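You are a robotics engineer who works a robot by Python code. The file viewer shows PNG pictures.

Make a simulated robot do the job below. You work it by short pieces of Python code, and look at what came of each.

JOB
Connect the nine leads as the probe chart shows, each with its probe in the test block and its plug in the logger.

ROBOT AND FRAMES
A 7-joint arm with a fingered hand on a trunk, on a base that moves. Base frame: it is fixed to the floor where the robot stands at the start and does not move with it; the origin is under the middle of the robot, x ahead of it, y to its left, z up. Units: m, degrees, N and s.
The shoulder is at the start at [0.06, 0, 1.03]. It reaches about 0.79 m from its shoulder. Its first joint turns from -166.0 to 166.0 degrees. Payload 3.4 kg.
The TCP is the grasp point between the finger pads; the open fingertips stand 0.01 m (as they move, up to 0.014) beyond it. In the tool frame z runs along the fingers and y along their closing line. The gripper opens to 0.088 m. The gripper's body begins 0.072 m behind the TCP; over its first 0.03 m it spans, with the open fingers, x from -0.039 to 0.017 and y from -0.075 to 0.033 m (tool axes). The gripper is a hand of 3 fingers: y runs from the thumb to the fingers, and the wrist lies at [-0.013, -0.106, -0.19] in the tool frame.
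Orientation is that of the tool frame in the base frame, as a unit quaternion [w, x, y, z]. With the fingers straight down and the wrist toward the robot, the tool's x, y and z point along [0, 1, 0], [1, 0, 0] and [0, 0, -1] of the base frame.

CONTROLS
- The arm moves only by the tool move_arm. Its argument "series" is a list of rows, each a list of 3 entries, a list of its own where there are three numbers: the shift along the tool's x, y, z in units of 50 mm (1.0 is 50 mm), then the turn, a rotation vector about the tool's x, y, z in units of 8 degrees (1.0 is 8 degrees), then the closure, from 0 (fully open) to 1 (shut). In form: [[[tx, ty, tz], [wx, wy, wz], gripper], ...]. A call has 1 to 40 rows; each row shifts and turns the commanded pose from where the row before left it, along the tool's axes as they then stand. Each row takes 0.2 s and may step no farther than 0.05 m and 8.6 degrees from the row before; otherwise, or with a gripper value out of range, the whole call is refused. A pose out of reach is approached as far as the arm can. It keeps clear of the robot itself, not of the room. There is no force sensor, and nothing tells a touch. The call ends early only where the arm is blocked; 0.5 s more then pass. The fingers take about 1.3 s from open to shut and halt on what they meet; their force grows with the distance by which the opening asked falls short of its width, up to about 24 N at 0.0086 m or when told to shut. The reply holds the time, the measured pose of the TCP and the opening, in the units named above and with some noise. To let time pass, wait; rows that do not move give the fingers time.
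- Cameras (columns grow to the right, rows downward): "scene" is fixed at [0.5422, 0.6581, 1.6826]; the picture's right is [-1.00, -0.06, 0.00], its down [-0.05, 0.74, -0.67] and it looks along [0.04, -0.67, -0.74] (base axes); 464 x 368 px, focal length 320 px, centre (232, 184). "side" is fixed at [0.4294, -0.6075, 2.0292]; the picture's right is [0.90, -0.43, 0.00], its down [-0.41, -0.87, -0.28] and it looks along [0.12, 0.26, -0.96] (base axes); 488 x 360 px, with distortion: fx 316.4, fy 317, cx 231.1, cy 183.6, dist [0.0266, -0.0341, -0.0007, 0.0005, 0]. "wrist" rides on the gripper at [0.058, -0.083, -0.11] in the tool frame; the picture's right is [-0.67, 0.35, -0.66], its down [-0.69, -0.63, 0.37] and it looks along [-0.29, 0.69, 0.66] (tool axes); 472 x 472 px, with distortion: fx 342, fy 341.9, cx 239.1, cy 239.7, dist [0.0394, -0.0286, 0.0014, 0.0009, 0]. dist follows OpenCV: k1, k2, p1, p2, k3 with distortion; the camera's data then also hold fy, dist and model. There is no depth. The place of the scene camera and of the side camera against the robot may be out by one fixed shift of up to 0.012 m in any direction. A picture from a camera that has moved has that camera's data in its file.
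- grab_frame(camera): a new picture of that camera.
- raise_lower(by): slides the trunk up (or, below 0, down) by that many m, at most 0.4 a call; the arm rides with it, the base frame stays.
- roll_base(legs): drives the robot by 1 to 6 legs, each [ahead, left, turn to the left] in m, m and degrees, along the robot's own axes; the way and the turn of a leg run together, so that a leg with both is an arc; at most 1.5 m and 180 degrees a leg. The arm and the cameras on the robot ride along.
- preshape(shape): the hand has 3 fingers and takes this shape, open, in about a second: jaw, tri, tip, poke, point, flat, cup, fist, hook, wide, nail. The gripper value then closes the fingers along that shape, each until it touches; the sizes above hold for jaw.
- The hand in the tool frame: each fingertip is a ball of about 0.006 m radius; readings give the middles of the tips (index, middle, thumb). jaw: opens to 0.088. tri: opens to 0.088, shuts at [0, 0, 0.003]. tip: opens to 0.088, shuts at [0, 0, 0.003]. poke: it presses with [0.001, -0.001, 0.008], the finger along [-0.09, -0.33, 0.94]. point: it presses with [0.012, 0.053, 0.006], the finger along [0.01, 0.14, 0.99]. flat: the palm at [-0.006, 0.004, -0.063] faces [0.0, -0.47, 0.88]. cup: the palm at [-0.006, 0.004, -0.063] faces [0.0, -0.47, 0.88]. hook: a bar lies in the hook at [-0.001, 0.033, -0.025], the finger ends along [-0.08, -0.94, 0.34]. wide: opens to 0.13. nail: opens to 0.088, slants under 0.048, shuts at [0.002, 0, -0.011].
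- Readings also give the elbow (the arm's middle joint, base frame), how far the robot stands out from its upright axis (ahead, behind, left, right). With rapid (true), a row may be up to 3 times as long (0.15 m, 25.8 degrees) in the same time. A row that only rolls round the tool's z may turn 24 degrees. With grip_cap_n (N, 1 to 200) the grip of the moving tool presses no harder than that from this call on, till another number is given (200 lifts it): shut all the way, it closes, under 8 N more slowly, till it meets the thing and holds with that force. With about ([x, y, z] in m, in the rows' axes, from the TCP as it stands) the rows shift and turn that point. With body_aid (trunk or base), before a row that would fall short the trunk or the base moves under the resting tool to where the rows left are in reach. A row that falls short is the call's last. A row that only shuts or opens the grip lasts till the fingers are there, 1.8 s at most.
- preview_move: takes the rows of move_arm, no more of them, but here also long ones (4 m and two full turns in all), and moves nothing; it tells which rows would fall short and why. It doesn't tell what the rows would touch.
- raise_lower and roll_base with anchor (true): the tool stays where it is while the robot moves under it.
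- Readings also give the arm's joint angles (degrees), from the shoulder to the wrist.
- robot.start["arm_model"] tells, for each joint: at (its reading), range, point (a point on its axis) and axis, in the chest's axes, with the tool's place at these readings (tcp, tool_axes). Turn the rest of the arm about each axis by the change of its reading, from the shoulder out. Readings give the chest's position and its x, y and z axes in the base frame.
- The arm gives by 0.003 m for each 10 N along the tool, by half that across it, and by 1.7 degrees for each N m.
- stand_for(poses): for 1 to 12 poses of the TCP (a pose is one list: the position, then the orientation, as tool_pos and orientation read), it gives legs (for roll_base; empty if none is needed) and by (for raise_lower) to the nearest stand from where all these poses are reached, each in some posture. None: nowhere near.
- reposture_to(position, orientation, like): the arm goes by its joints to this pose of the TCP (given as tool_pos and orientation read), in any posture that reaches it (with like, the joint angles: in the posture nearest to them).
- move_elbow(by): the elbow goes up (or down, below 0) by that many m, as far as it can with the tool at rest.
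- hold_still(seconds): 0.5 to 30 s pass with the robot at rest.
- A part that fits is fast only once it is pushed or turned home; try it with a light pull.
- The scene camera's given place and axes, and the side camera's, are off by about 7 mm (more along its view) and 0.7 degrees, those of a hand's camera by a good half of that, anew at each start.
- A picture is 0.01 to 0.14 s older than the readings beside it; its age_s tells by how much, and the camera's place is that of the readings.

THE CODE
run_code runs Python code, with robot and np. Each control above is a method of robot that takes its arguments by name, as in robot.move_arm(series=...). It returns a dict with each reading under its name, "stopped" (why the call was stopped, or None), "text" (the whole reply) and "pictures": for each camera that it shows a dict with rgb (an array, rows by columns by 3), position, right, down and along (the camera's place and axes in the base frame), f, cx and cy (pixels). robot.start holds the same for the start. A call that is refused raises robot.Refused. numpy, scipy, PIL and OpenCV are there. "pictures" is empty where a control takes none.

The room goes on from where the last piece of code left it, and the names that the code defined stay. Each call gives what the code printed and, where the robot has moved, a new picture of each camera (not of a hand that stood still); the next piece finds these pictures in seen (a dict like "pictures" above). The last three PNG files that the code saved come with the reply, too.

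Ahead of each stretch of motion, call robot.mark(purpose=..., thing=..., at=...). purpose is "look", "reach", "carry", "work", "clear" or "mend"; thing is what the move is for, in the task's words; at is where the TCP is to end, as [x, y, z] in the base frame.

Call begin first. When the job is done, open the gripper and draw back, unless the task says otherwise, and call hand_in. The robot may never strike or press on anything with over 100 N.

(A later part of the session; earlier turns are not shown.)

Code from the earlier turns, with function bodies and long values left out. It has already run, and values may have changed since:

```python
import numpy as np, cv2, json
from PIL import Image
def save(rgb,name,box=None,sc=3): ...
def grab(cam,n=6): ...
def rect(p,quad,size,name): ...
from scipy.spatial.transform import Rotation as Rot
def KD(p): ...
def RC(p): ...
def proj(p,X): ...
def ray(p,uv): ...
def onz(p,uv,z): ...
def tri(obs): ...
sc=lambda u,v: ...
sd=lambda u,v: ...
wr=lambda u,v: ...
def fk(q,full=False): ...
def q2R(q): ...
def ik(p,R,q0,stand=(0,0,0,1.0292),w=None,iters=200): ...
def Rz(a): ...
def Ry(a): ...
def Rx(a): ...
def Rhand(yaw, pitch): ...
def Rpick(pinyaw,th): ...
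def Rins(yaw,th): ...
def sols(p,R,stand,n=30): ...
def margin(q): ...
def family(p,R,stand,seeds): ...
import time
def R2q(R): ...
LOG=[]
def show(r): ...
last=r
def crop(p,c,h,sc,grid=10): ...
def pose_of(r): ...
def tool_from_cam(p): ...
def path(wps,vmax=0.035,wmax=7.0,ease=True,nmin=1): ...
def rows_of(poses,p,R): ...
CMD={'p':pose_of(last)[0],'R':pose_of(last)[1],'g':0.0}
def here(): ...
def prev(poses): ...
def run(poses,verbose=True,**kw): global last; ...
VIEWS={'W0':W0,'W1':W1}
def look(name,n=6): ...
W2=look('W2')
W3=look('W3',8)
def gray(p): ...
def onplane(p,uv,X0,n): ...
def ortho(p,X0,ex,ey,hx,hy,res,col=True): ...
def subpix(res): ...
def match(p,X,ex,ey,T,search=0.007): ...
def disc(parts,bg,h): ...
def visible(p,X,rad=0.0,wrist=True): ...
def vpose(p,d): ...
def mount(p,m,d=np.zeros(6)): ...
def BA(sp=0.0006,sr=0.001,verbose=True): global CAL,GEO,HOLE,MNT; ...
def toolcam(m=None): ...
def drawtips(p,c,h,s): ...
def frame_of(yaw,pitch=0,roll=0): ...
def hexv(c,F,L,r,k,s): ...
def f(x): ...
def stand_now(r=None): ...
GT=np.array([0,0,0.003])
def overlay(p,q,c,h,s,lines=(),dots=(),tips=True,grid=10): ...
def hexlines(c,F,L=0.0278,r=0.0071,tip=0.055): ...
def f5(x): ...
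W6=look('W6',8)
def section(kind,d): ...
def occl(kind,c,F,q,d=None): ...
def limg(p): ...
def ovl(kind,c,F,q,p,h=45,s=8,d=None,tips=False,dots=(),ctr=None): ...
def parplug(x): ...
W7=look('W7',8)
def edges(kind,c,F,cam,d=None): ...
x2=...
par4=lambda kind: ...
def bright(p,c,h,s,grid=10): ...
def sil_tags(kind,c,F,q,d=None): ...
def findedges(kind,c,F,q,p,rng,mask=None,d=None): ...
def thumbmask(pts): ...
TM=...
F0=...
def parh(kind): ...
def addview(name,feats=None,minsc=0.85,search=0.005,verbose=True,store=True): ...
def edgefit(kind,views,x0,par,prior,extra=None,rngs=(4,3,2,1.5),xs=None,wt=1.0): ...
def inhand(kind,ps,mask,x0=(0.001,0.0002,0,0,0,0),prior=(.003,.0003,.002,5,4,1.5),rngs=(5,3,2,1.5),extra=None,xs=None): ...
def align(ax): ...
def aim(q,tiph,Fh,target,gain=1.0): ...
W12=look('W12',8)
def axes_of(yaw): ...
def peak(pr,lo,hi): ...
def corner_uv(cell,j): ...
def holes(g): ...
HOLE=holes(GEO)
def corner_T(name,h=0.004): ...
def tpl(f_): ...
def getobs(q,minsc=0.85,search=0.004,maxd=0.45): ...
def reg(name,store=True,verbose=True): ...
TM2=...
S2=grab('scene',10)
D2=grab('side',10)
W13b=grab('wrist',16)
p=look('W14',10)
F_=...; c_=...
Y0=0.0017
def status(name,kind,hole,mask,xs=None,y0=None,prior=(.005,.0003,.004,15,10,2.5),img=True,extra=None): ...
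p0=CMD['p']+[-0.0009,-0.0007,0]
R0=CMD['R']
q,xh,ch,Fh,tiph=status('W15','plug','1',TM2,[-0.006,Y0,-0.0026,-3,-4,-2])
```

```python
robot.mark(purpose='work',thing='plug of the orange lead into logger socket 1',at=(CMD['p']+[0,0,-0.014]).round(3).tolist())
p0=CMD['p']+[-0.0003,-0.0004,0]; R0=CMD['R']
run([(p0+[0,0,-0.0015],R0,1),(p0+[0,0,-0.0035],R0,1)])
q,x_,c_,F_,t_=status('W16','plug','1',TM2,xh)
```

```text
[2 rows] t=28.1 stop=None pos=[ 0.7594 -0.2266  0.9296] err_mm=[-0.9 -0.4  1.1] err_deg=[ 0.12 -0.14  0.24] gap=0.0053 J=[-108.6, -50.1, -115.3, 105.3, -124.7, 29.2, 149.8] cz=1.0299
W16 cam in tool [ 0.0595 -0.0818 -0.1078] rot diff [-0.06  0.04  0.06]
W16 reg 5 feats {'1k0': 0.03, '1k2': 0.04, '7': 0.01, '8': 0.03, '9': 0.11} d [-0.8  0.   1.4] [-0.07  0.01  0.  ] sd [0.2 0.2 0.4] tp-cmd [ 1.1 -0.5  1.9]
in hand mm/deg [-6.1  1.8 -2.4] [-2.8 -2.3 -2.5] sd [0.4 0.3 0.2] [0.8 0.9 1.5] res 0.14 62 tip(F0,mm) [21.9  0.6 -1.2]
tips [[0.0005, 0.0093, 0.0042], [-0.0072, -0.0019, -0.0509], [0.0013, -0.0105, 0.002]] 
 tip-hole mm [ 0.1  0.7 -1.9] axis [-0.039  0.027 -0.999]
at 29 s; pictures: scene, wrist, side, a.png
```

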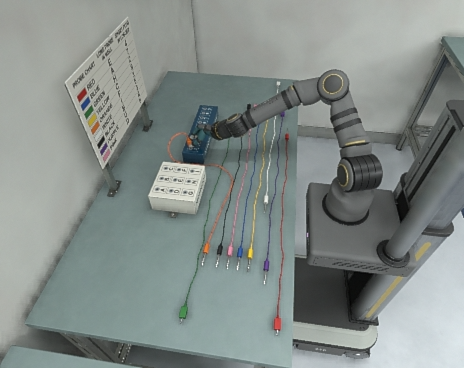

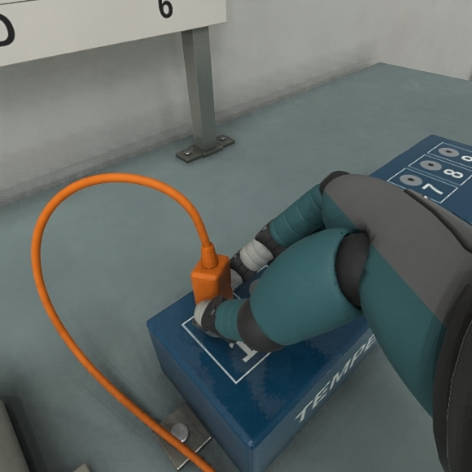

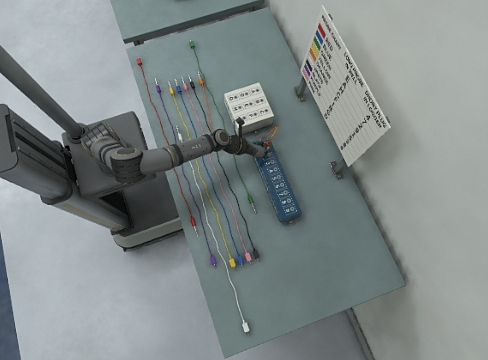

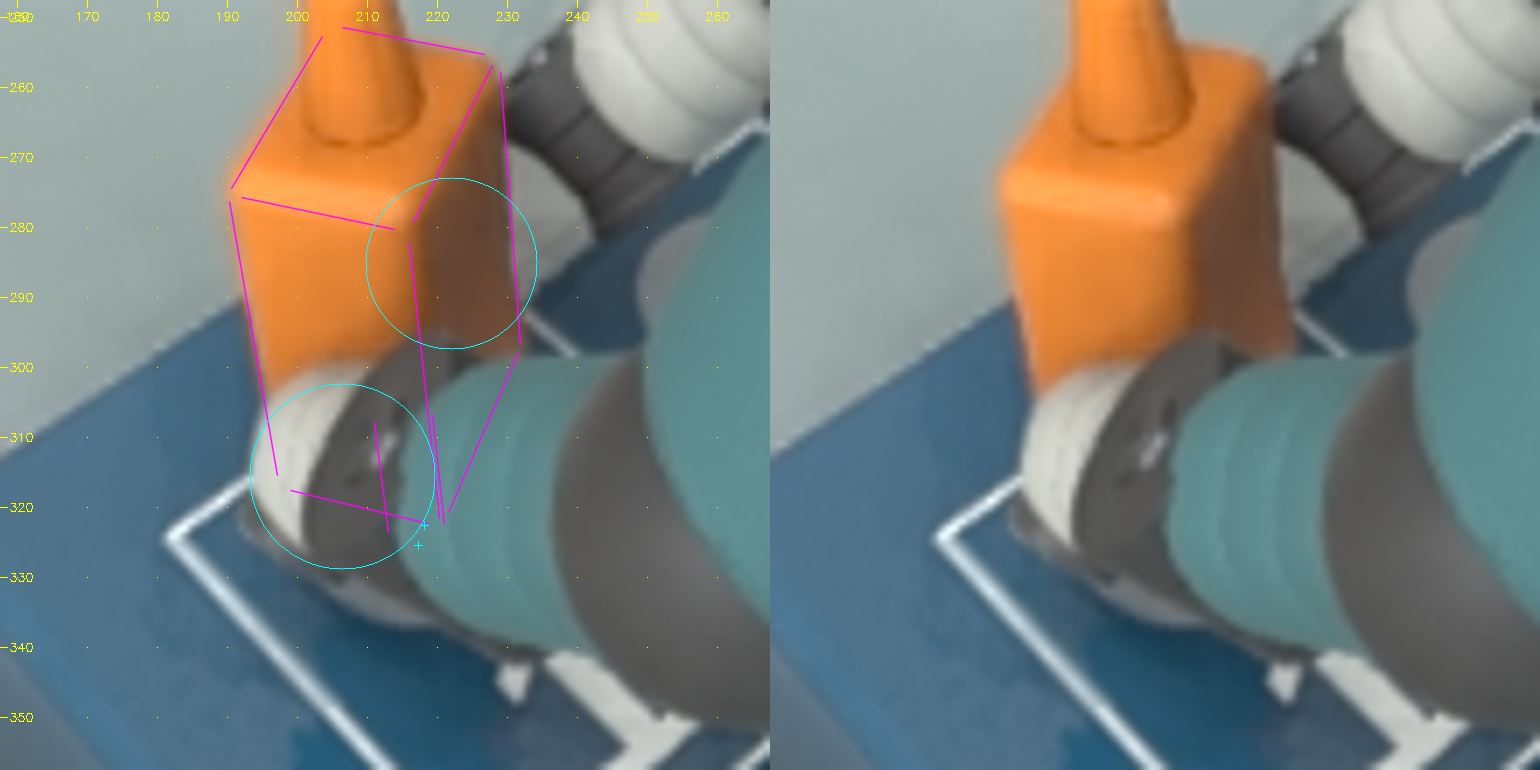

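```python
p0=CMD['p']+[-0.0003,-0.0005,0]; R0=CMD['R']
run([(p0+[0,0,-0.001],R0,1),(p0+[0,0,-0.003],R0,1),(p0+[0,0,-0.005],R0,1)],grip_cap_n=22)
q,x_,c_,F_,t_=status('W17','plug','1',TM2,x_)
```

```text
[3 rows] t=29.7 stop=None pos=[ 0.76   -0.2278  0.9282] err_mm=[ 0.  -1.1  4.7] err_deg=[-0.11 -0.29  0.25] gap=0.005 J=[-108.5, -50.8, -115.3, 105.2, -125.6, 29.3, 150.1] cz=1.0299
W17 cam in tool [ 0.0577 -0.083  -0.1093] rot diff [-0.06 -0.01  0.19]
W17 reg 5 feats {'1k0': 0.04, '1k2': 0.03, '7': 0.03, '8': 0.02, '9': 0.09} d [ 0.8 -0.5  1.1] [-0.05  0.    0.05] sd [0.2 0.1 0.3] tp-cmd [ 1.1 -1.3  5. ]
in hand mm/deg [-7.8  1.8 -2.9] [-0.4 -0.9 -4.4] sd [0.5 0.3 0.2] [0.8 1.  1.5] res 0.13 65 tip(F0,mm) [20.1 -0.3 -2.5]
tips [[0.0007, 0.0097, 0.0036], [-0.0072, -0.0019, -0.0509], [0.0024, -0.0102, 0.0022]] 
 tip-hole mm [ 0.8  0.7 -2. ] axis [-0.024  0.065 -0.998]
at 30 s; pictures: scene, wrist, side, a.png
```

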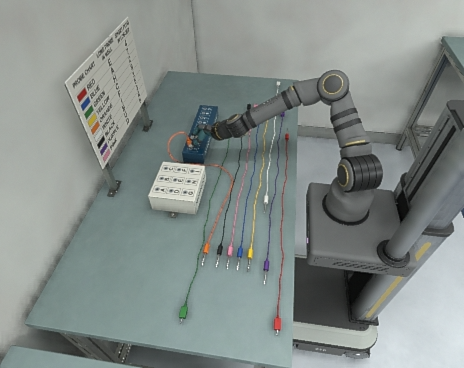

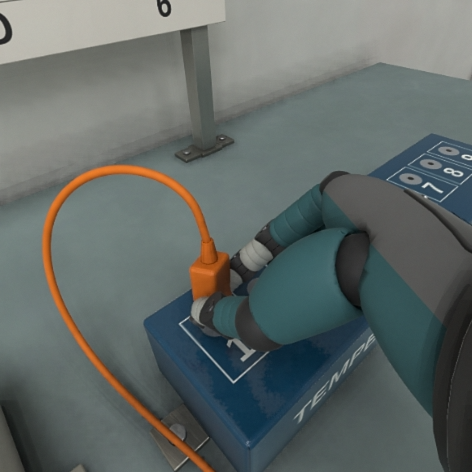

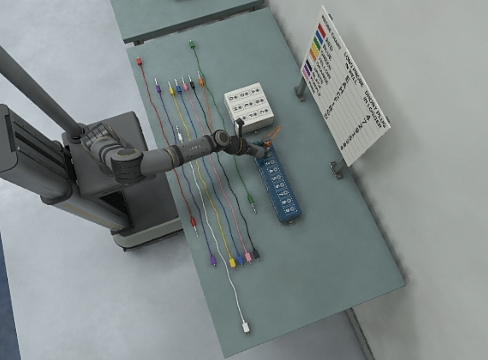

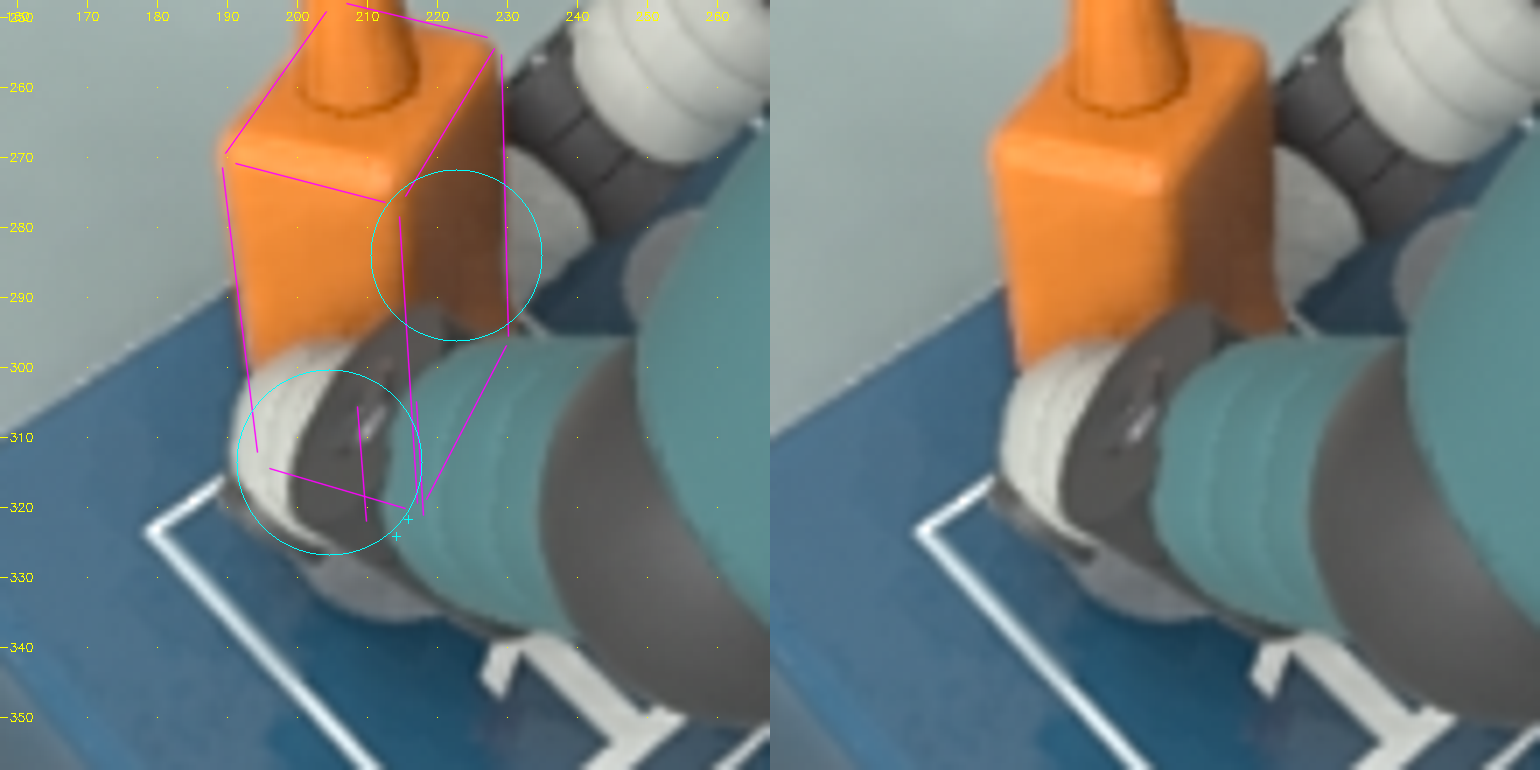

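```python
S3=grab('scene',24); D3=grab('side',24)
Image.fromarray(np.vstack([np.hstack([bright(S2,(190,140),14,22),bright(S3,(190,140),14,22)]),np.hstack([bright(D2,(266,142),14,22),bright(D3,(266,142),14,22)])])).save('a.png')
xs0={'W10':[0,0,0,-4,-1,0],'W11':[0,0,0,-4,-2,0],'W12':[0,0,0,-4,-2,0],'W13':[-.007,0,-.002,-10,-6,0],'W14':[-.006,.0017,-.0026,-2,-4,-2],'W15':[-.006,.0017,-.0026,-2,-4,-2],'W16':[-.006,.0017,-.0026,-2,-2,-2],'W17':[-.008,.0017,-.003,0,-1,-4]}
for k,v in xs0.items():
    print(k,end=' '); x,c,F,tip=inhand('plug',[VIEWS[k]],TM if k in('W10','W11','W12') else TM2,x0=(0,0.001,0,0,0,0),xs=v,prior=(.02,.01,.02,20,20,20),rngs=(3,2,1.5,1.5))
    if k in CAL: qq=CAL[k]; print('     tip-hole',((qq['tp']+qq['tR']@tip-HOLE['1'])*1000).round(1),'rear',((qq['tp']+qq['tR']@(c-F[:,0]*0.014)-HOLE['1'])*1000).round(1))
```

```text
W10 in hand mm/deg [ 4.   5.3 -2.9] [0.4 2.4 7.3] sd [1.8 2.1 1.1] [2.3 2.1 4. ] res 0.11 39 tip(F0,mm) [31.8  8.9 -4.1]
W11 in hand mm/deg [ 4.3  5.3 -2.6] [1.1 0.5 5.4] sd [1.7 1.9 1. ] [2.3 2.1 3.7] res 0.09 47 tip(F0,mm) [32.1  7.9 -2.8]
     tip-hole [ 7.9 -7.4 20.6] rear [ 6.1 -3.7 62.4]
W12 in hand mm/deg [ 4.3  5.3 -2.5] [ 1.  -0.5  5.3] sd [1.8 2.1 1.1] [2.4 2.3 4. ] res 0.13 43 tip(F0,mm) [32.2  7.8 -2.2]
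     tip-hole [ 5.7 -6.1 -0.9] rear [ 4.2 -2.2 40.9]
W13 in hand mm/deg [-6.1  1.4 -2.7] [-9.8 -6.1 -1.2] sd [1.9 2.  1.2] [2.1 1.8 3.4] res 0.15 54 tip(F0,mm) [21.8  1.1  0.4]
     tip-hole [ 0.  -0.7  1.2] rear [ 3.8  0.5 43. ]
W14 in hand mm/deg [-5.7  1.1 -2.2] [ -2.9  -8.9 -11.7] sd [2.  1.9 1.1] [2.3 1.2 2.4] res 0.14 56 tip(F0,mm) [21.4 -4.5  2.3]
     tip-hole [-4.   4.2  3.9] rear [ 4.8 -1.1 44.6]
W15 in hand mm/deg [-4.5  2.  -2.9] [-0.7 -7.2 -9.6] sd [1.6 1.6 0.9] [2.1 1.6 3.1] res 0.11 48 tip(F0,mm) [22.9 -2.6  0.6]
     tip-hole [-2.3  2.5 -0.7] rear [ 4.7 -2.1 40.4]
W16 in hand mm/deg [-5.4  1.8 -2.3] [-2.7 -5.1 -8.2] sd [1.9 1.9 1.1] [2.2 1.6 3.2] res 0.1 46 tip(F0,mm) [22.2 -2.2  0.2]
     tip-hole [-2.2  2.7 -2.3] rear [ 2.9 -1.5 39.2]
W17 in hand mm/deg [-6.1  2.6 -3.4] [  0.5  -4.7 -11.1] sd [1.7 1.8 1. ] [2.2 1.5 2.9] res 0.11 52 tip(F0,mm) [21.3 -2.7 -1.1]
     tip-hole [-1.4  2.4 -3.2] rear [ 4.  -3.8 37.9]
at 30 s; pictures: a.png
```

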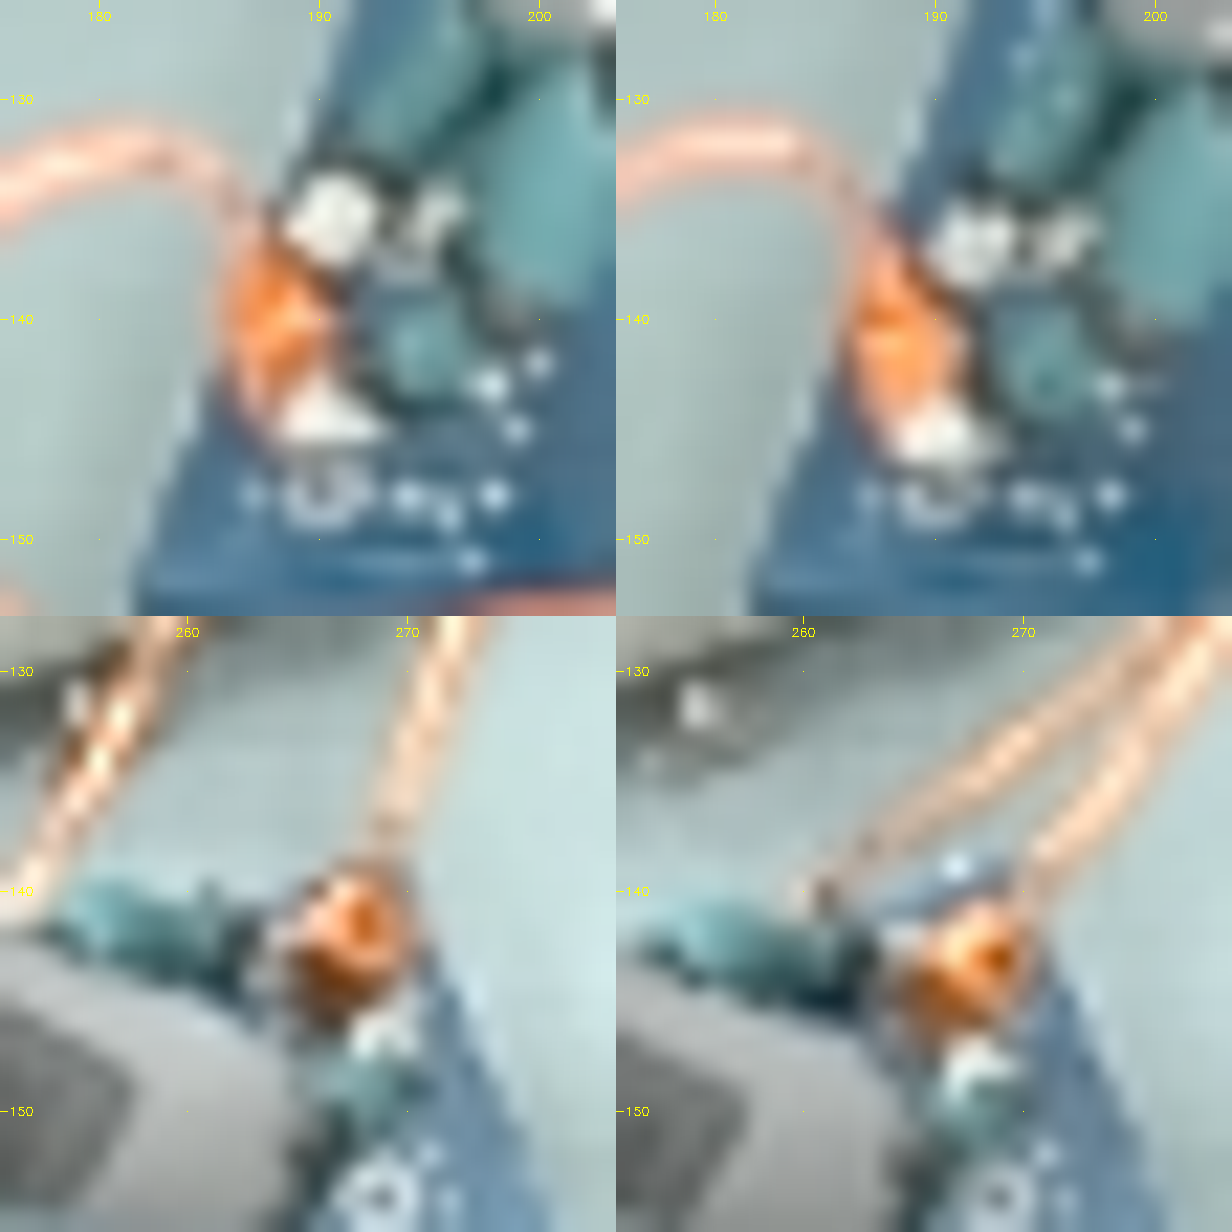

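```python
SH={'plug':dict(L=0.028,W=0.016,H=0.012,rho=0.0016,r0=0.0037,r1=0.0027,Lr=0.011,pin=0.014,pr=0.002),
    'probe':dict(L=0.028,r=0.0072,rho=0.0003,r0=0.0037,r1=0.0027,Lr=0.011,pin=0.041,pr=0.002)}
def sdf(kind,s,P):
    x,y,z=P[...,0],P[...,1],P[...,2]; rho=s['rho']
    ax=np.abs(x)-s['L']/2+rho
    if kind=='plug':
        ay=np.abs(y)-s['W']/2+rho; az=np.abs(z)-s['H']/2+rho
        b=np.sqrt(np.maximum(ax,0)**2+np.maximum(ay,0)**2+np.maximum(az,0)**2)+np.minimum(np.maximum(ax,np.maximum(ay,az)),0)-rho
    else:
        ap=s['r']*0.8660254; h=np.maximum(np.abs(z),0.8660254*np.abs(y)+0.5*np.abs(z))-ap+rho
        b=np.sqrt(np.maximum(ax,0)**2+np.maximum(h,0)**2)+np.minimum(np.maximum(ax,h),0)-rho
    rr=np.sqrt(y*y+z*z); t=(-x-s['L']/2)/s['Lr']
    a1=rr-(s['r0']+(s['r1']-s['r0'])*np.clip(t,0,1)); a2=np.maximum((t-1)*s['Lr'],x)
    c=np.sqrt(np.maximum(a1,0)**2+np.maximum(a2,0)**2)+np.minimum(np.maximum(a1,a2),0)
    xx=x-np.clip(x,0,s['L']/2+s['pin']-s['pr']); p=np.sqrt(xx*xx+rr*rr)-s['pr']
    return b,c,p
def march(kind,s,c,F,q,D):
    """D: unit rays. returns alpha, normal(object frame), point, part"""
    O=(F.T@(q['position']-c)).astype(np.float64); Dl=D@F; px=np.linalg.norm(O)/q['f']
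    t=-(Dl@O)-0.05; f=lambda P: np.minimum.reduce(sdf(kind,s,P))
    best=np.full(len(D),1e9); tb=t.copy(); act=np.arange(len(D)); tend=t+0.11
    for it in range(110):
        d=f(O+Dl[act]*t[act,None]); m=d<best[act]; best[act[m]]=d[m]; tb[act[m]]=t[act[m]]
        t[act]+=np.maximum(d,0.00015*(d>2e-5)); act=act[(d>2e-5)&(t[act]<tend[act])]
        if not len(act): break
    P=O+Dl*tb[:,None]; hit=best<=2e-5
    # signed depth of the silhouette for antialiasing: min sdf along the ray
    near=np.where(best<px*1.2)[0]; ts=np.r_[-0.0005,0,np.cumsum(np.full(14,0.0004))]
    dm=best.copy(); dm[near]=np.min([f(P[near]+Dl[near]*tt) for tt in ts],0)
    e=0.00012; N=np.stack([f(P+e*np.eye(3)[k])-f(P-e*np.eye(3)[k]) for k in range(3)],1); N/=np.linalg.norm(N,axis=1)[:,None]+1e-12
    part=np.argmin(sdf(kind,s,P),0)
    return dm/px,N,P,part
def ycc(a): return a@np.array([[0.299,-0.169,0.5],[0.587,-0.331,-0.419],[0.114,0.5,-0.081]])
SS=2
class Photo:
    def __init__(S,kind,q,p,c,F,mask=None,s=None,sig=(0.55,1.0),usepin=True):
        S.kind,S.q,S.p,S.mask,S.sig=kind,q,p,mask,sig; s=s or SH[kind]; S.usepin=usepin
        pts=[c+F@[x,a,b] for x,r in((-0.028,0.004),(-0.015,0.009),(0.015,0.009),(0.015+s['pin'],0.003)) for a in(-r,r) for b in(-r,r)]
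        uv=proj(q,pts); H,W=p['f32'].shape[:2]
        S.x0,S.y0=np.maximum(0,np.floor(uv.min(0))-7).astype(int); S.x1,S.y1=np.minimum([W,H],np.ceil(uv.max(0))+8).astype(int)
        xs=S.x0-.5+(np.arange((S.x1-S.x0)*SS)+.5)/SS; ys=S.y0-.5+(np.arange((S.y1-S.y0)*SS)+.5)/SS
        XX,YY=np.meshgrid(xs,ys); S.sh=XX.shape; S.D=ray(q,np.c_[XX.ravel(),YY.ravel()])
        S.I=ycc(p['f32'][S.y0:S.y1,S.x0:S.x1].astype(np.float64))
    def down(S,A,sig):
        A=cv2.GaussianBlur(A,(0,0),sig*SS); A=A.reshape(S.sh[0]//SS,SS,S.sh[1]//SS,SS,-1); return A.mean((1,3))
    def basis(S,c,F,s):
        dm,N,P,part=march(S.kind,s,c,F,S.q,S.D); al=np.clip(0.5-dm*SS,0,1)
        x,y,z=N.T; X=P/0.014
        B=[np.ones_like(x),x,y,z,x*x,y*y,x*y,x*z,y*z,x*x*x,y*y*y,z*z*z]
        fr=np.abs(x)<0.5
        B+=[X[:,0]*fr,X[:,0]*y,X[:,0]*z,X[:,1]*(x<-.5),X[:,2]*(x<-.5),X[:,0]**2*y,X[:,2]*y,X[:,1]*z]
        B=[b*(part==0) for b in B]+[b*(part==1) for b in(B[0],x,y,z,y*y,y*z,X[:,0])]+[b*(part==2) for b in(B[0],y,z,y*y,y*z,X[:,0])]
        A=(np.stack([np.ones_like(x)]+B,1)*al[:,None]).reshape(*S.sh,-1).astype(np.float32)
        S.part=(part*(al>0)).reshape(S.sh)[::SS,::SS]
        return [S.down(A,g) for g in S.sig]
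    def setup(S,c,F,s,band=2):
        Bs=S.basis(c,F,s); al=Bs[0][...,0]; k=cv2.getStructuringElement(cv2.MORPH_ELLIPSE,(2*band+1,2*band+1))
        ins=cv2.dilate((al>0.3).astype(np.uint8),k); bad=np.zeros_like(ins)
        if S.mask is not None: bad|=S.mask[S.y0:S.y1,S.x0:S.x1]
        ring=[c+F@[-s['L']/2-s['Lr']-dx,r*np.cos(a),r*np.sin(a)] for dx,r in((0.0005,0.0023),(0.007,0.0045),(0.016,0.009)) for a in np.linspace(0,6.28,12)]
        cv2.fillPoly(bad,[(cv2.convexHull((proj(S.q,ring)-[S.x0,S.y0]).astype(np.float32))+.5).astype(np.int32)],1)
        if not S.usepin: bad|=cv2.dilate((S.part==2).astype(np.uint8),k)
        ok=((ins==0)&(bad==0)).astype(np.float64); bg=None
        num=sum(cv2.GaussianBlur(S.I*ok[...,None],(0,0),g)*w for g,w in((1,1),(2.5,1e-2),(6,1e-4))); den=sum(cv2.GaussianBlur(ok,(0,0),g)*w for g,w in((1,1),(2.5,1e-2),(6,1e-4)))
        S.bg=num/(den[...,None]+1e-12); S.use=(ins>0)&(bad==0); S.w=np.ones((S.use.sum(),3)); S.al=al
        for _ in range(3):
            r=S.resid(Bs,raw=True); S.w=1/np.sqrt(1+(r/4.0)**2)
        return S.resid(Bs)
    def resid(S,Bs,raw=False,img=False):
        out=[]; ims=[]
        for ch in range(3):
            B=Bs[0 if ch==0 else 1]; y=(S.I[...,ch]-(1-B[...,0])*S.bg[...,ch])[S.use]; A=B[S.use][:,1:].astype(np.float64); w=S.w[:,ch]
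            Aw=A*w[:,None]; co=np.linalg.solve(Aw.T@Aw+1e-3*np.eye(A.shape[1]),Aw.T@(y*w)); r=y-A@co
            out.append(r if raw else r*w); ims.append((1-B[...,0])*S.bg[...,ch]+B[...,1:]@co)
        if img: return np.stack(ims,-1)
        return np.stack(out,1) if raw else np.concatenate(out)
    def picture(S,c,F,s,sc_=5):
        M=np.linalg.inv(np.array([[0.299,-0.169,0.5],[0.587,-0.331,-0.419],[0.114,0.5,-0.081]]))
        a=S.I@M; b=S.resid(S.basis(c,F,s),img=True)@M; b[~S.use]=a[~S.use]*0.4; g=230/max(90,np.percentile(a,99))
        e=128+(a-b)*5*S.use[...,None]
        return cv2.resize(np.clip(np.hstack([a*g,b*g,e]),0,255).astype(np.uint8),None,fx=sc_,fy=sc_,interpolation=cv2.INTER_CUBIC)
def photofit(kind,views,x0,par,prior,step,xs=None,iters=6,noise=12.0,bands=(3,3,2,2,2,2),usepin=True,extra=None):
    """par(x)-> list of (c,F,s), one per view"""
    x0=np.array(x0,float); x=x0.copy() if xs is None else np.array(xs,float); prior=np.array(prior,float)
    PH=[Photo(kind,q,p,*cfs[:2],m,cfs[2],usepin=usepin) for (q,p,m),cfs in zip(views,par(x))]
    for it in range(iters):
        cur=par(x); r0=[P.setup(*cfs,band=bands[min(it,len(bands)-1)])/noise for P,cfs in zip(PH,cur)]; J=[]
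        e0=extra(x) if extra else np.zeros(0)
        for k in range(len(x)):
            dx=np.zeros(len(x)); dx[k]=step[k]; col=[]
            for P,a,b,r in zip(PH,par(x+dx),cur,r0):
                same=np.array_equal(a[0],b[0]) and np.array_equal(a[1],b[1]) and a[2]==b[2]
                col.append(r*0 if same else (P.resid(P.basis(*a))/noise-r)/step[k])
            if extra: col.append((extra(x+dx)-e0)/step[k])
            J.append(np.concatenate(col))
        J=np.r_[np.array(J).T,np.diag(1/prior)]; r=np.r_[np.concatenate(r0),e0,(x-x0)/prior]
        d=-np.linalg.lstsq(J*prior,r,rcond=None)[0]*prior; x=x+d*(1.3 if it<iters-1 else 1)
    return x,np.sqrt(np.diag(np.linalg.inv(J.T@J))),float(np.sqrt(np.mean(np.concatenate(r0)**2))*noise),PH
def hp(x,kind='plug',s=None): return (GT+F0@x[:3],F0@Rot.from_rotvec(np.radians(x[3:6])).as_matrix(),s or SH[kind])
STEP6=[0.0002]*3+[0.7]*3
t=time.time()
x,sd_,e,PH=photofit('plug',[(toolcam(),VIEWS['W17'],TM2)],[0,0.001,0,0,0,0],lambda x:[hp(x)],[.02,.01,.02,20,20,20],STEP6,xs=[-0.0072,0.002,-0.003,0,-3,-8],usepin=False)
print(x[:3]*1000,x[3:],sd_,e,time.time()-t)
Image.fromarray(PH[0].picture(*hp(x),7)).save('a.png')
```

```text
[-7.9394  2.0959 -3.0881] [ 2.7564 -2.8048 -5.8848] [0.0001 0.0001 0.0001 0.3874 0.2075 0.2982] 1.9678162736713196 10.479101657867432
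at 30 s; pictures: a.png
```

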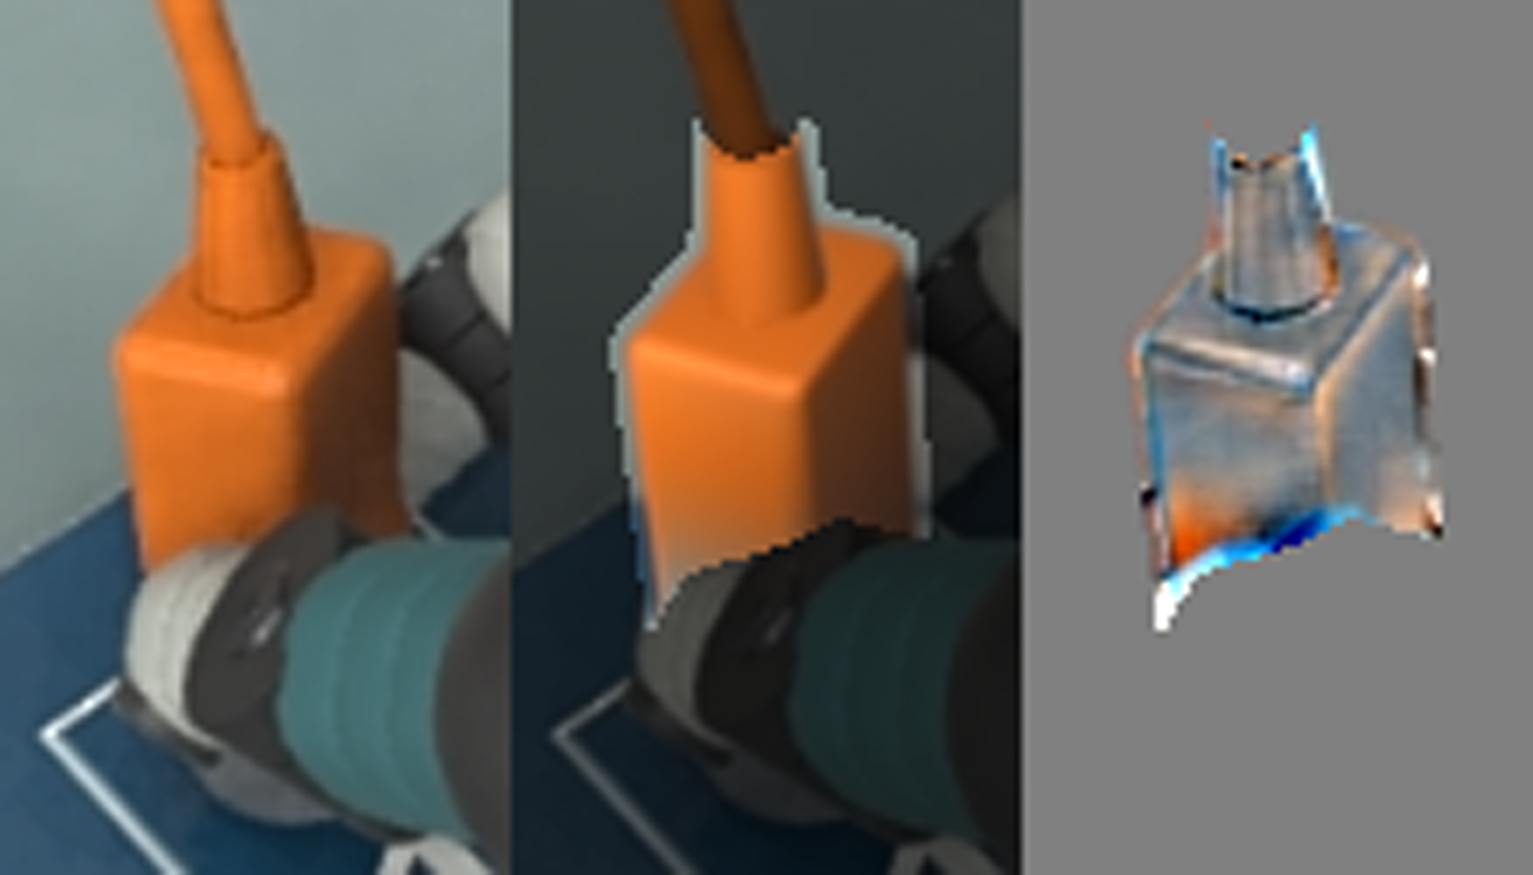

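```python
def _basis(S,c,F,s):
    dm,N,P,part=march(S.kind,s,c,F,S.q,S.D); al=np.clip(0.5-dm*SS,0,1)
    x,y,z=N.T; X=P/0.014; b_,c_,p_=sdf(S.kind,s,P)
    B=[np.ones_like(x),x,y,z,x*x,y*y,x*y,x*z,y*z]
    if S.kind=='plug': B+=[x*x*x,y*y*y,z*z*z,(x*y)**2,(x*z)**2]
    else: B+=[y*y*y,z*z*z]
    B+=[X[:,0]*(1-x*x),X[:,0]*y,X[:,0]*z,X[:,1]*x,X[:,2]*x,X[:,0]**2*y,X[:,2]*y,X[:,1]*z]
    cr=np.exp(-np.maximum(np.maximum(b_,c_),0)/0.0004)*(part<2)
    B=[b*(part==0) for b in B]+[b*(part==1) for b in(B[0],x,y,z,y*y,y*z,X[:,0])]+[b*(part==2) for b in(B[0],y,z,y*y,y*z,X[:,0])]+[cr]
    S.A=(np.stack([np.ones_like(x)]+B,1)*al[:,None]).reshape(*S.sh,-1).astype(np.float32); S.P=P
    S.part=(part*(al>0)).reshape(S.sh)[::SS,::SS]
    return [S.down(S.A,g) for g in S.sig]
Photo.basis=_basis
def pinproj(q,X):
    Xc=(X-q['position'])@RC(q); return q['f']*Xc[:,:2]/Xc[:,2:]
def lk(P,Bs,cfs,alts):
    """residual and its derivative columns for rigid alternatives alts=[(c,F)] by image flow"""
    c,F,s=cfs; u0=pinproj(P.q,c+P.P@F.T); fl=[(pinproj(P.q,a[0]+P.P@a[1].T)-u0).reshape(*P.sh,2).astype(np.float32) for a in alts]
    al=P.A[...,0]; gay,gax=np.gradient(al); R=[];Js=[]
    for ch in range(3):
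        k=0 if ch==0 else 1; B=Bs[k]; y=(P.I[...,ch]-(1-B[...,0])*P.bg[...,ch])[P.use]; w=P.w[:,ch]
        Aw=B[P.use][:,1:].astype(np.float64)*w[:,None]; Mi=np.linalg.solve(Aw.T@Aw+1e-3*np.eye(Aw.shape[1]),Aw.T); co=Mi@(y*w); R.append(y*w-Aw@co)
        fg=(P.A[...,1:]@co).astype(np.float32); gy,gx=np.gradient(fg)
        d1=P.down(np.stack([(gx*f_[...,0]+gy*f_[...,1])*SS for f_ in fl],-1),P.sig[k]); d2=P.down(np.stack([(gax*f_[...,0]+gay*f_[...,1])*SS for f_ in fl],-1),P.sig[k])
        J=(d1-d2*P.bg[...,ch:ch+1])[P.use]*w[:,None]; Js.append(J-Aw@(Mi@J))
    return np.concatenate(R),np.concatenate(Js)
def _setup(S,c,F,s,band=2):
    Bs=S.basis(c,F,s); al=Bs[0][...,0]; k=cv2.getStructuringElement(cv2.MORPH_ELLIPSE,(2*band+1,2*band+1))
    ins=cv2.dilate((al>0.3).astype(np.uint8),k); bad=np.zeros_like(ins)
    if S.mask is not None: bad|=S.mask[S.y0:S.y1,S.x0:S.x1]
    ring=[c+F@[-s['L']/2-s['Lr']-dx,r*np.cos(a),r*np.sin(a)] for dx,r in((0.0012,0.0021),(0.007,0.004),(0.016,0.009)) for a in np.linspace(0,6.28,12)]
    cv2.fillPoly(bad,[(cv2.convexHull((proj(S.q,ring)-[S.x0,S.y0]).astype(np.float32))+.5).astype(np.int32)],1)
    if not S.usepin: bad|=cv2.dilate((S.part==2).astype(np.uint8),k)
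    ok=((ins==0)&(bad==0)).astype(np.float64); G_=((1,1),(2.5,1e-2),(6,1e-4))
    S.bg=sum(cv2.GaussianBlur(S.I*ok[...,None],(0,0),g)*w for g,w in G_)/(sum(cv2.GaussianBlur(ok,(0,0),g)*w for g,w in G_)[...,None]+1e-12)
    S.use=(ins>0)&(bad==0); S.w=np.ones((S.use.sum(),3))
    for _ in range(3):
        r=S.resid(Bs,raw=True); S.w=1/np.sqrt(1+(r/(2.0*band))**2)
    return Bs
Photo.setup=_setup
def photofit(kind,views,x0,par,prior,step,xs=None,iters=10,noise=10.0,bands=(4,3,3,2),usepin=True,extra=None,sig=(0.5,1.0)):
    x0=np.array(x0,float); x=x0.copy() if xs is None else np.array(xs,float); prior=np.array(prior,float); n=len(x)
    PH=[Photo(kind,q,p,*cfs[:2],m,cfs[2],sig=sig,usepin=usepin) for (q,p,m),cfs in zip(views,par(x))]
    for it in range(iters):
        cur=par(x); alt=[par(x+np.eye(n)[k]*step[k]) for k in range(n)]; R=[];J=[]
        for i,(P,cfs) in enumerate(zip(PH,cur)):
            Bs=P.setup(*cfs,band=bands[min(it,len(bands)-1)]); r,Jv=lk(P,Bs,cfs,[a[i][:2] for a in alt])
            for k in range(n):
                if alt[k][i][2]!=cfs[2]: Jv[:,k]=(P.resid(P.basis(*alt[k][i]))-P.resid(P.basis(*par(x-np.eye(n)[k]*step[k])[i])))/2
            R.append(r/noise); J.append(Jv/noise/np.array(step))
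        rms=float(np.sqrt(np.mean(np.concatenate(R)**2))*noise)
        if extra: e0=extra(x); R.append(e0); J.append(np.array([(extra(x+np.eye(n)[k]*step[k])-e0)/step[k] for k in range(n)]).T)
        J=np.r_[np.concatenate(J),np.diag(1/prior)]; r=np.r_[np.concatenate(R),(x-x0)/prior]
        d=-np.linalg.lstsq(J*prior,r,rcond=None)[0]*prior; x=x+d*(1.4 if it<iters-2 else 1)
    return x,np.sqrt(np.diag(np.linalg.inv(J.T@J))),rms,PH
# thumb mask that follows the thumb
THP=np.array([(192,335),(189.5,326),(191,316),(194,307.5),(199,303.5),(208,301.5),(213,298.5),(218,297.3),(222,298.7),(226,300.5),(236,300.5),(246,298),(249,280),(300,230),(472,230),(472,472),(290,358),(250,354),(234,350),(222,346),(205,339)])
THT=gray(W12)[306:336,196:236].copy()
def automask(p):
    res=cv2.matchTemplate(gray(p)[286:362,180:250],THT,cv2.TM_CCOEFF_NORMED); _,s_,_,l=cv2.minMaxLoc(res); d=np.array(l)-[16,20]
    m=thumbmask((THP+d+.5)); return m
reg('W7',store=False); 
names=['L','W','H','rho','r0','r1','Lr']
def parS(x):
    s=dict(SH['plug'],**dict(zip(names,x[4:11]))); F=frame_of(x[3])
    return [(x[:3],F,s),(x[:3]+x[11:14],F,s),(x[:3]+x[14:17],F,s),(x[:3]+x[17:20],F,s)]
vs=[(CAL['W7'],W7,None),(CAL['W2'],W2,None),(CAL['W3'],W3,None),(CAL['W6'],W6,None)]
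t=time.time()
x0_=np.r_[x2[0][:3],-93,0.028,0.016,0.012,0.0018,0.0039,0.0025,0.011,np.zeros(9)]
xo=edgefit('plug',vs[:1],x0_[:4],par4('plug'),[.003,.003,.0007,.1])[0]; xs_=x0_.copy(); xs_[:3]=xo[:3]
xo=edgefit('plug',vs[1:],x0_[:4],par4('plug'),[.003,.003,.002,.1])[0]; xs_[11:]=np.tile(xo[:3]-xs_[:3],3); print(xs_)
x,sd_,e,PH=photofit('plug',vs,x0_,parS,[.01,.01,.01,5]+[.002]*7+[.001]*9,[.0002]*3+[.7]+[.0003]*7+[.0002]*9,xs=xs_,iters=7)
print(x[:4],(x[4:]*1000).round(2),(sd_[4:11]*1000).round(2),e,time.time()-t)
Image.fromarray(PH[0].picture(*parS(x)[0],6)).save('a.png'); xS=x
```

```text
W7 no features; tp-cmd [-0.1 -2.   0.3]
[  0.5951  -0.5713   0.8641 -93.       0.028    0.016    0.012    0.0018   0.0039   0.0025   0.011   -0.0006   0.0007   0.0005  -0.0006   0.0007   0.0005
  -0.0006   0.0007   0.0005]
[  0.5945  -0.57     0.8646 -95.0058] [28.1  17.19 13.47  2.43  4.2   2.12 11.71 -0.4  -0.07  0.08  0.58 -0.01 -0.31 -0.04 -0.03 -0.04] [0.2  0.15 0.16 0.13 0.09 0.08 0.25] 1.1781966793136713 39.13268065452576
at 30 s; pictures: a.png
```

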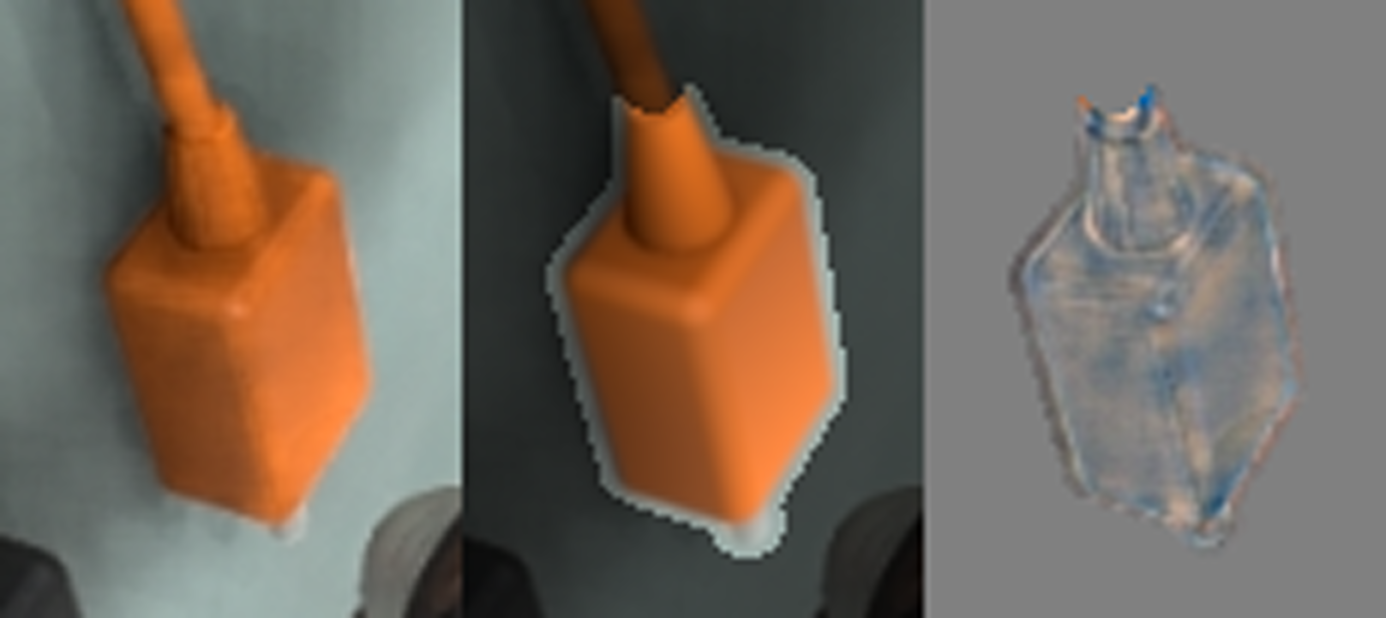

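```python
SH['plug'].update(dict(zip(names,xS[4:11])))
def pfit(kind,p,xs,y0=0.001,sy=0.01,iters=9,mask=None,sang=20,usepin=None,bands=(4,3,3,2)):
    x,sd_,e,PH=photofit(kind,[(toolcam(),p,automask(p) if mask is None else mask)],[0,y0,0,0,0,0],lambda x:[hp(x,kind)],[.02,sy,.02,30,20,sang],STEP6,xs=xs,iters=iters,usepin=(kind=='probe') if usepin is None else usepin,bands=bands)
    c,F,s=hp(x,kind); tip=c+F[:,0]*(s['L']/2+s['pin'])
    print('mm',(x[:3]*1000).round(1),'deg',x[3:].round(1),'sd',(sd_[:3]*1000).round(1),sd_[3:].round(1),'rms',round(e,2),'tip',(F0.T@(tip-GT)*1000).round(1))
    return x,c,F,tip,PH[0]
RESF={}; ims=[]
for k in('W10','W12','W13','W15','W16','W17'):
    print(k,end=' '); x,c,F,tip,P=pfit('plug',VIEWS[k],xs0[k]); RESF[k]=x
    if k in('W12','W17'): ims.append(P.picture(*hp(x),5)[:520,:1000])
    if k in CAL: qq=CAL[k]; print('     tip-hole',((qq['tp']+qq['tR']@tip-HOLE['1'])*1000).round(1),'axis',(qq['tR']@F[:,0]).round(3))
def vst(ims):
    w=max(i.shape[1] for i in ims); return np.vstack([np.pad(i,((0,0),(0,w-i.shape[1]),(0,0))) for i in ims])
Image.fromarray(vst(ims)).save('a.png')
```

```text
W10 mm [ 3.1  4.5 -2.5] deg [-2.6  1.3  2.8] sd [0.7 0.6 0.3] [0.5 0.5 0.9] rms 1.43 tip [31.1  5.8 -3.2]
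W12 mm [ 4.2  4.7 -2.4] deg [-1.  -1.6  1. ] sd [0.8 0.7 0.3] [0.5 0.5 0.7] rms 1.58 tip [32.2  5.2 -1.7]
     tip-hole [ 4.2 -3.9 -0.9] axis [-0.01 -0.03 -1.  ]
W13 mm [-2.9  5.  -4.7] deg [-8.5 -5.2  2.3] sd [0.5 0.4 0.2] [0.4 0.3 0.5] rms 1.55 tip [25.   6.3 -2.3]
     tip-hole [ 4.5 -4.5 -2. ] axis [-0.047 -0.075 -0.996]
W15 mm [-1.9  5.4 -4.7] deg [ 0.6 -5.8 -5. ] sd [0.5 0.4 0.2] [0.6 0.5 0.8] rms 1.54 tip [25.9  2.9 -1.9]
     tip-hole [ 2.2 -1.7 -3.7] axis [-0.114  0.046 -0.992]
W16 mm [-2.4  5.3 -4.3] deg [-1.5 -4.6 -5. ] sd [0.5 0.5 0.3] [0.5 0.4 0.7] rms 1.52 tip [25.4  2.9 -2. ]
     tip-hole [ 1.8 -1.2 -5.5] axis [-0.092  0.052 -0.994]
W17 mm [-3.3  5.9 -5. ] deg [ 1.2 -4.9 -8.5] sd [0.5 0.5 0.3] [0.6 0.4 0.6] rms 1.48 tip [24.3  1.7 -2.7]
     tip-hole [ 1.8 -1.1 -6.2] axis [-0.114  0.107 -0.988]
at 30 s; pictures: a.png
```

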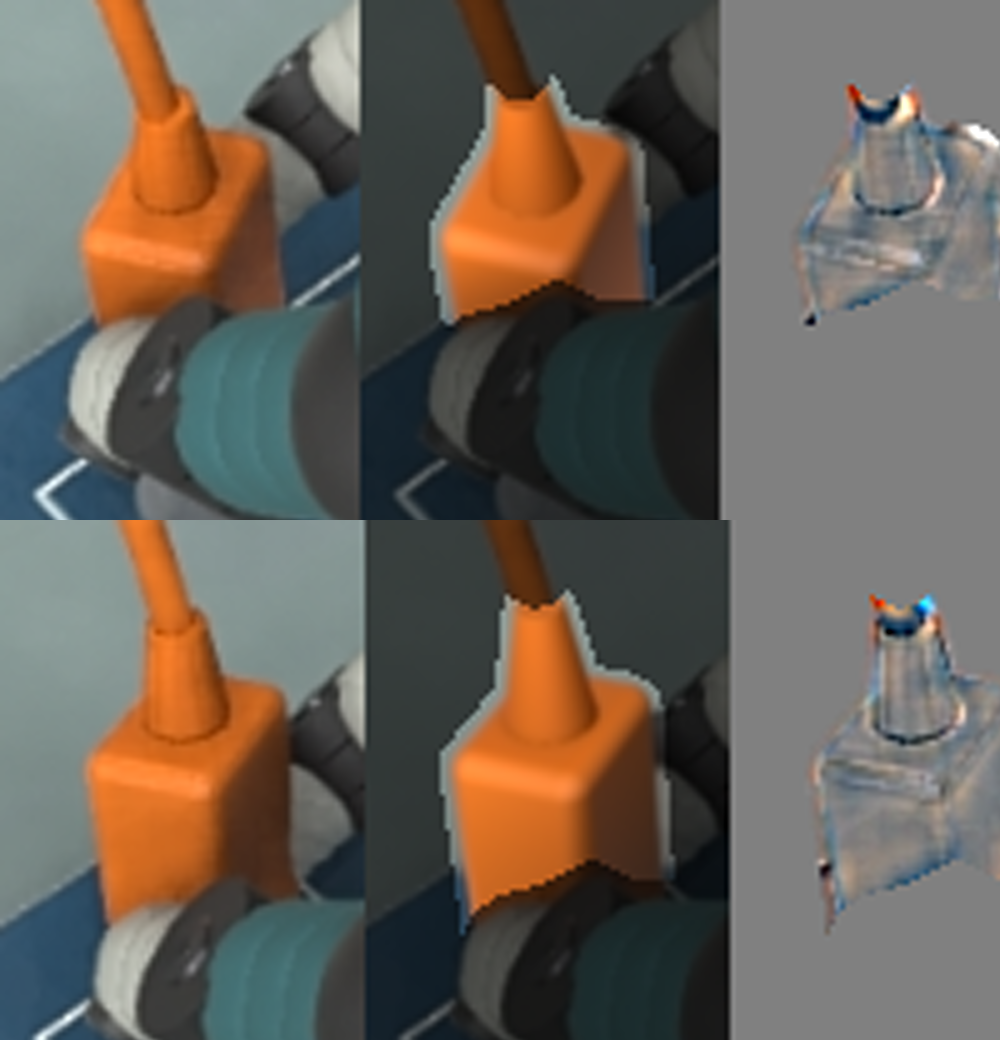

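```python
q=CAL['W17']; piv=HOLE['1']+[0,0,-0.002]
dR=align(np.array([-0.100,0.075,-0.992]))
def about(p,R,piv,dR,f=1.0,off=np.zeros(3)):
    d=Rot.from_rotvec(f*Rot.from_matrix(dR).as_rotvec()).as_matrix(); a=p+off
    return piv+d@(a-piv)-off, d@R
off=q['tp']-CMD['p']
pa,Ra=about(CMD['p'],CMD['R'],piv,dR,0.5,off); pb,Rb=about(CMD['p'],CMD['R'],piv,dR,1,off)
print(pb-CMD['p'])
run([(pa+[0,0,0.002],Ra,1),(pb+[0,0,0.002],Rb,1),(pb,Rb,1),(pb+[0,0,-0.002],Rb,1)])
def status(name,kind,hole,xs,y0=0.001,sy=0.01,**kw):
    p=look(name,10); q=reg(name); x,c,F,tip,P=pfit(kind,p,xs,y0,sy,**kw)
    print(' tip-hole mm',((q['tp']+q['tR']@tip-HOLE[hole])*1000).round(1),'axis',(q['tR']@F[:,0]).round(3),'roll dir',(q['tR']@F[:,1]).round(2))
    Image.fromarray(P.picture(*hp(x,kind),5)).save('a.png')
    return q,x,c,F,tip
q,x_,c_,F_,t_=status('W18','plug','1',RESF['W16'])
```

```text
[-0.0022  0.0016 -0.0005]
[4 rows] t=31.0 stop=None pos=[ 0.7579 -0.2264  0.9247] err_mm=[ 0.1 -1.4  3.6] err_deg=[-0.15 -0.3   0.03] gap=0.005 J=[-102.8, -63.2, -107.4, 110.1, -145.5, 40.3, 154.3] cz=1.0295
W18 cam in tool [ 0.0576 -0.0828 -0.107 ] rot diff [0.09 0.18 0.07]
W18 reg 5 feats {'c0': 0.13, '1k0': 0.06, '1k2': 0.1, '8': 0.04, '9': 0.05} d [-0.9  0.2  1.4] [-0.06  0.    0.06] sd [0.2 0.2 0.3] tp-cmd [ 1.  -1.3  3. ]
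mm [-2.   6.7 -5.2] deg [ 1.4 -3.8 -8.3] sd [0.5 0.5 0.3] [0.6 0.3 0.6] rms 1.46 tip [25.7  2.6 -3.4]
 tip-hole mm [  3.3  -2.2 -11.1] axis [ 0.006  0.032 -0.999] roll dir [ 0.35 -0.94 -0.03]
at 31 s; pictures: scene, wrist, side, a.png
```

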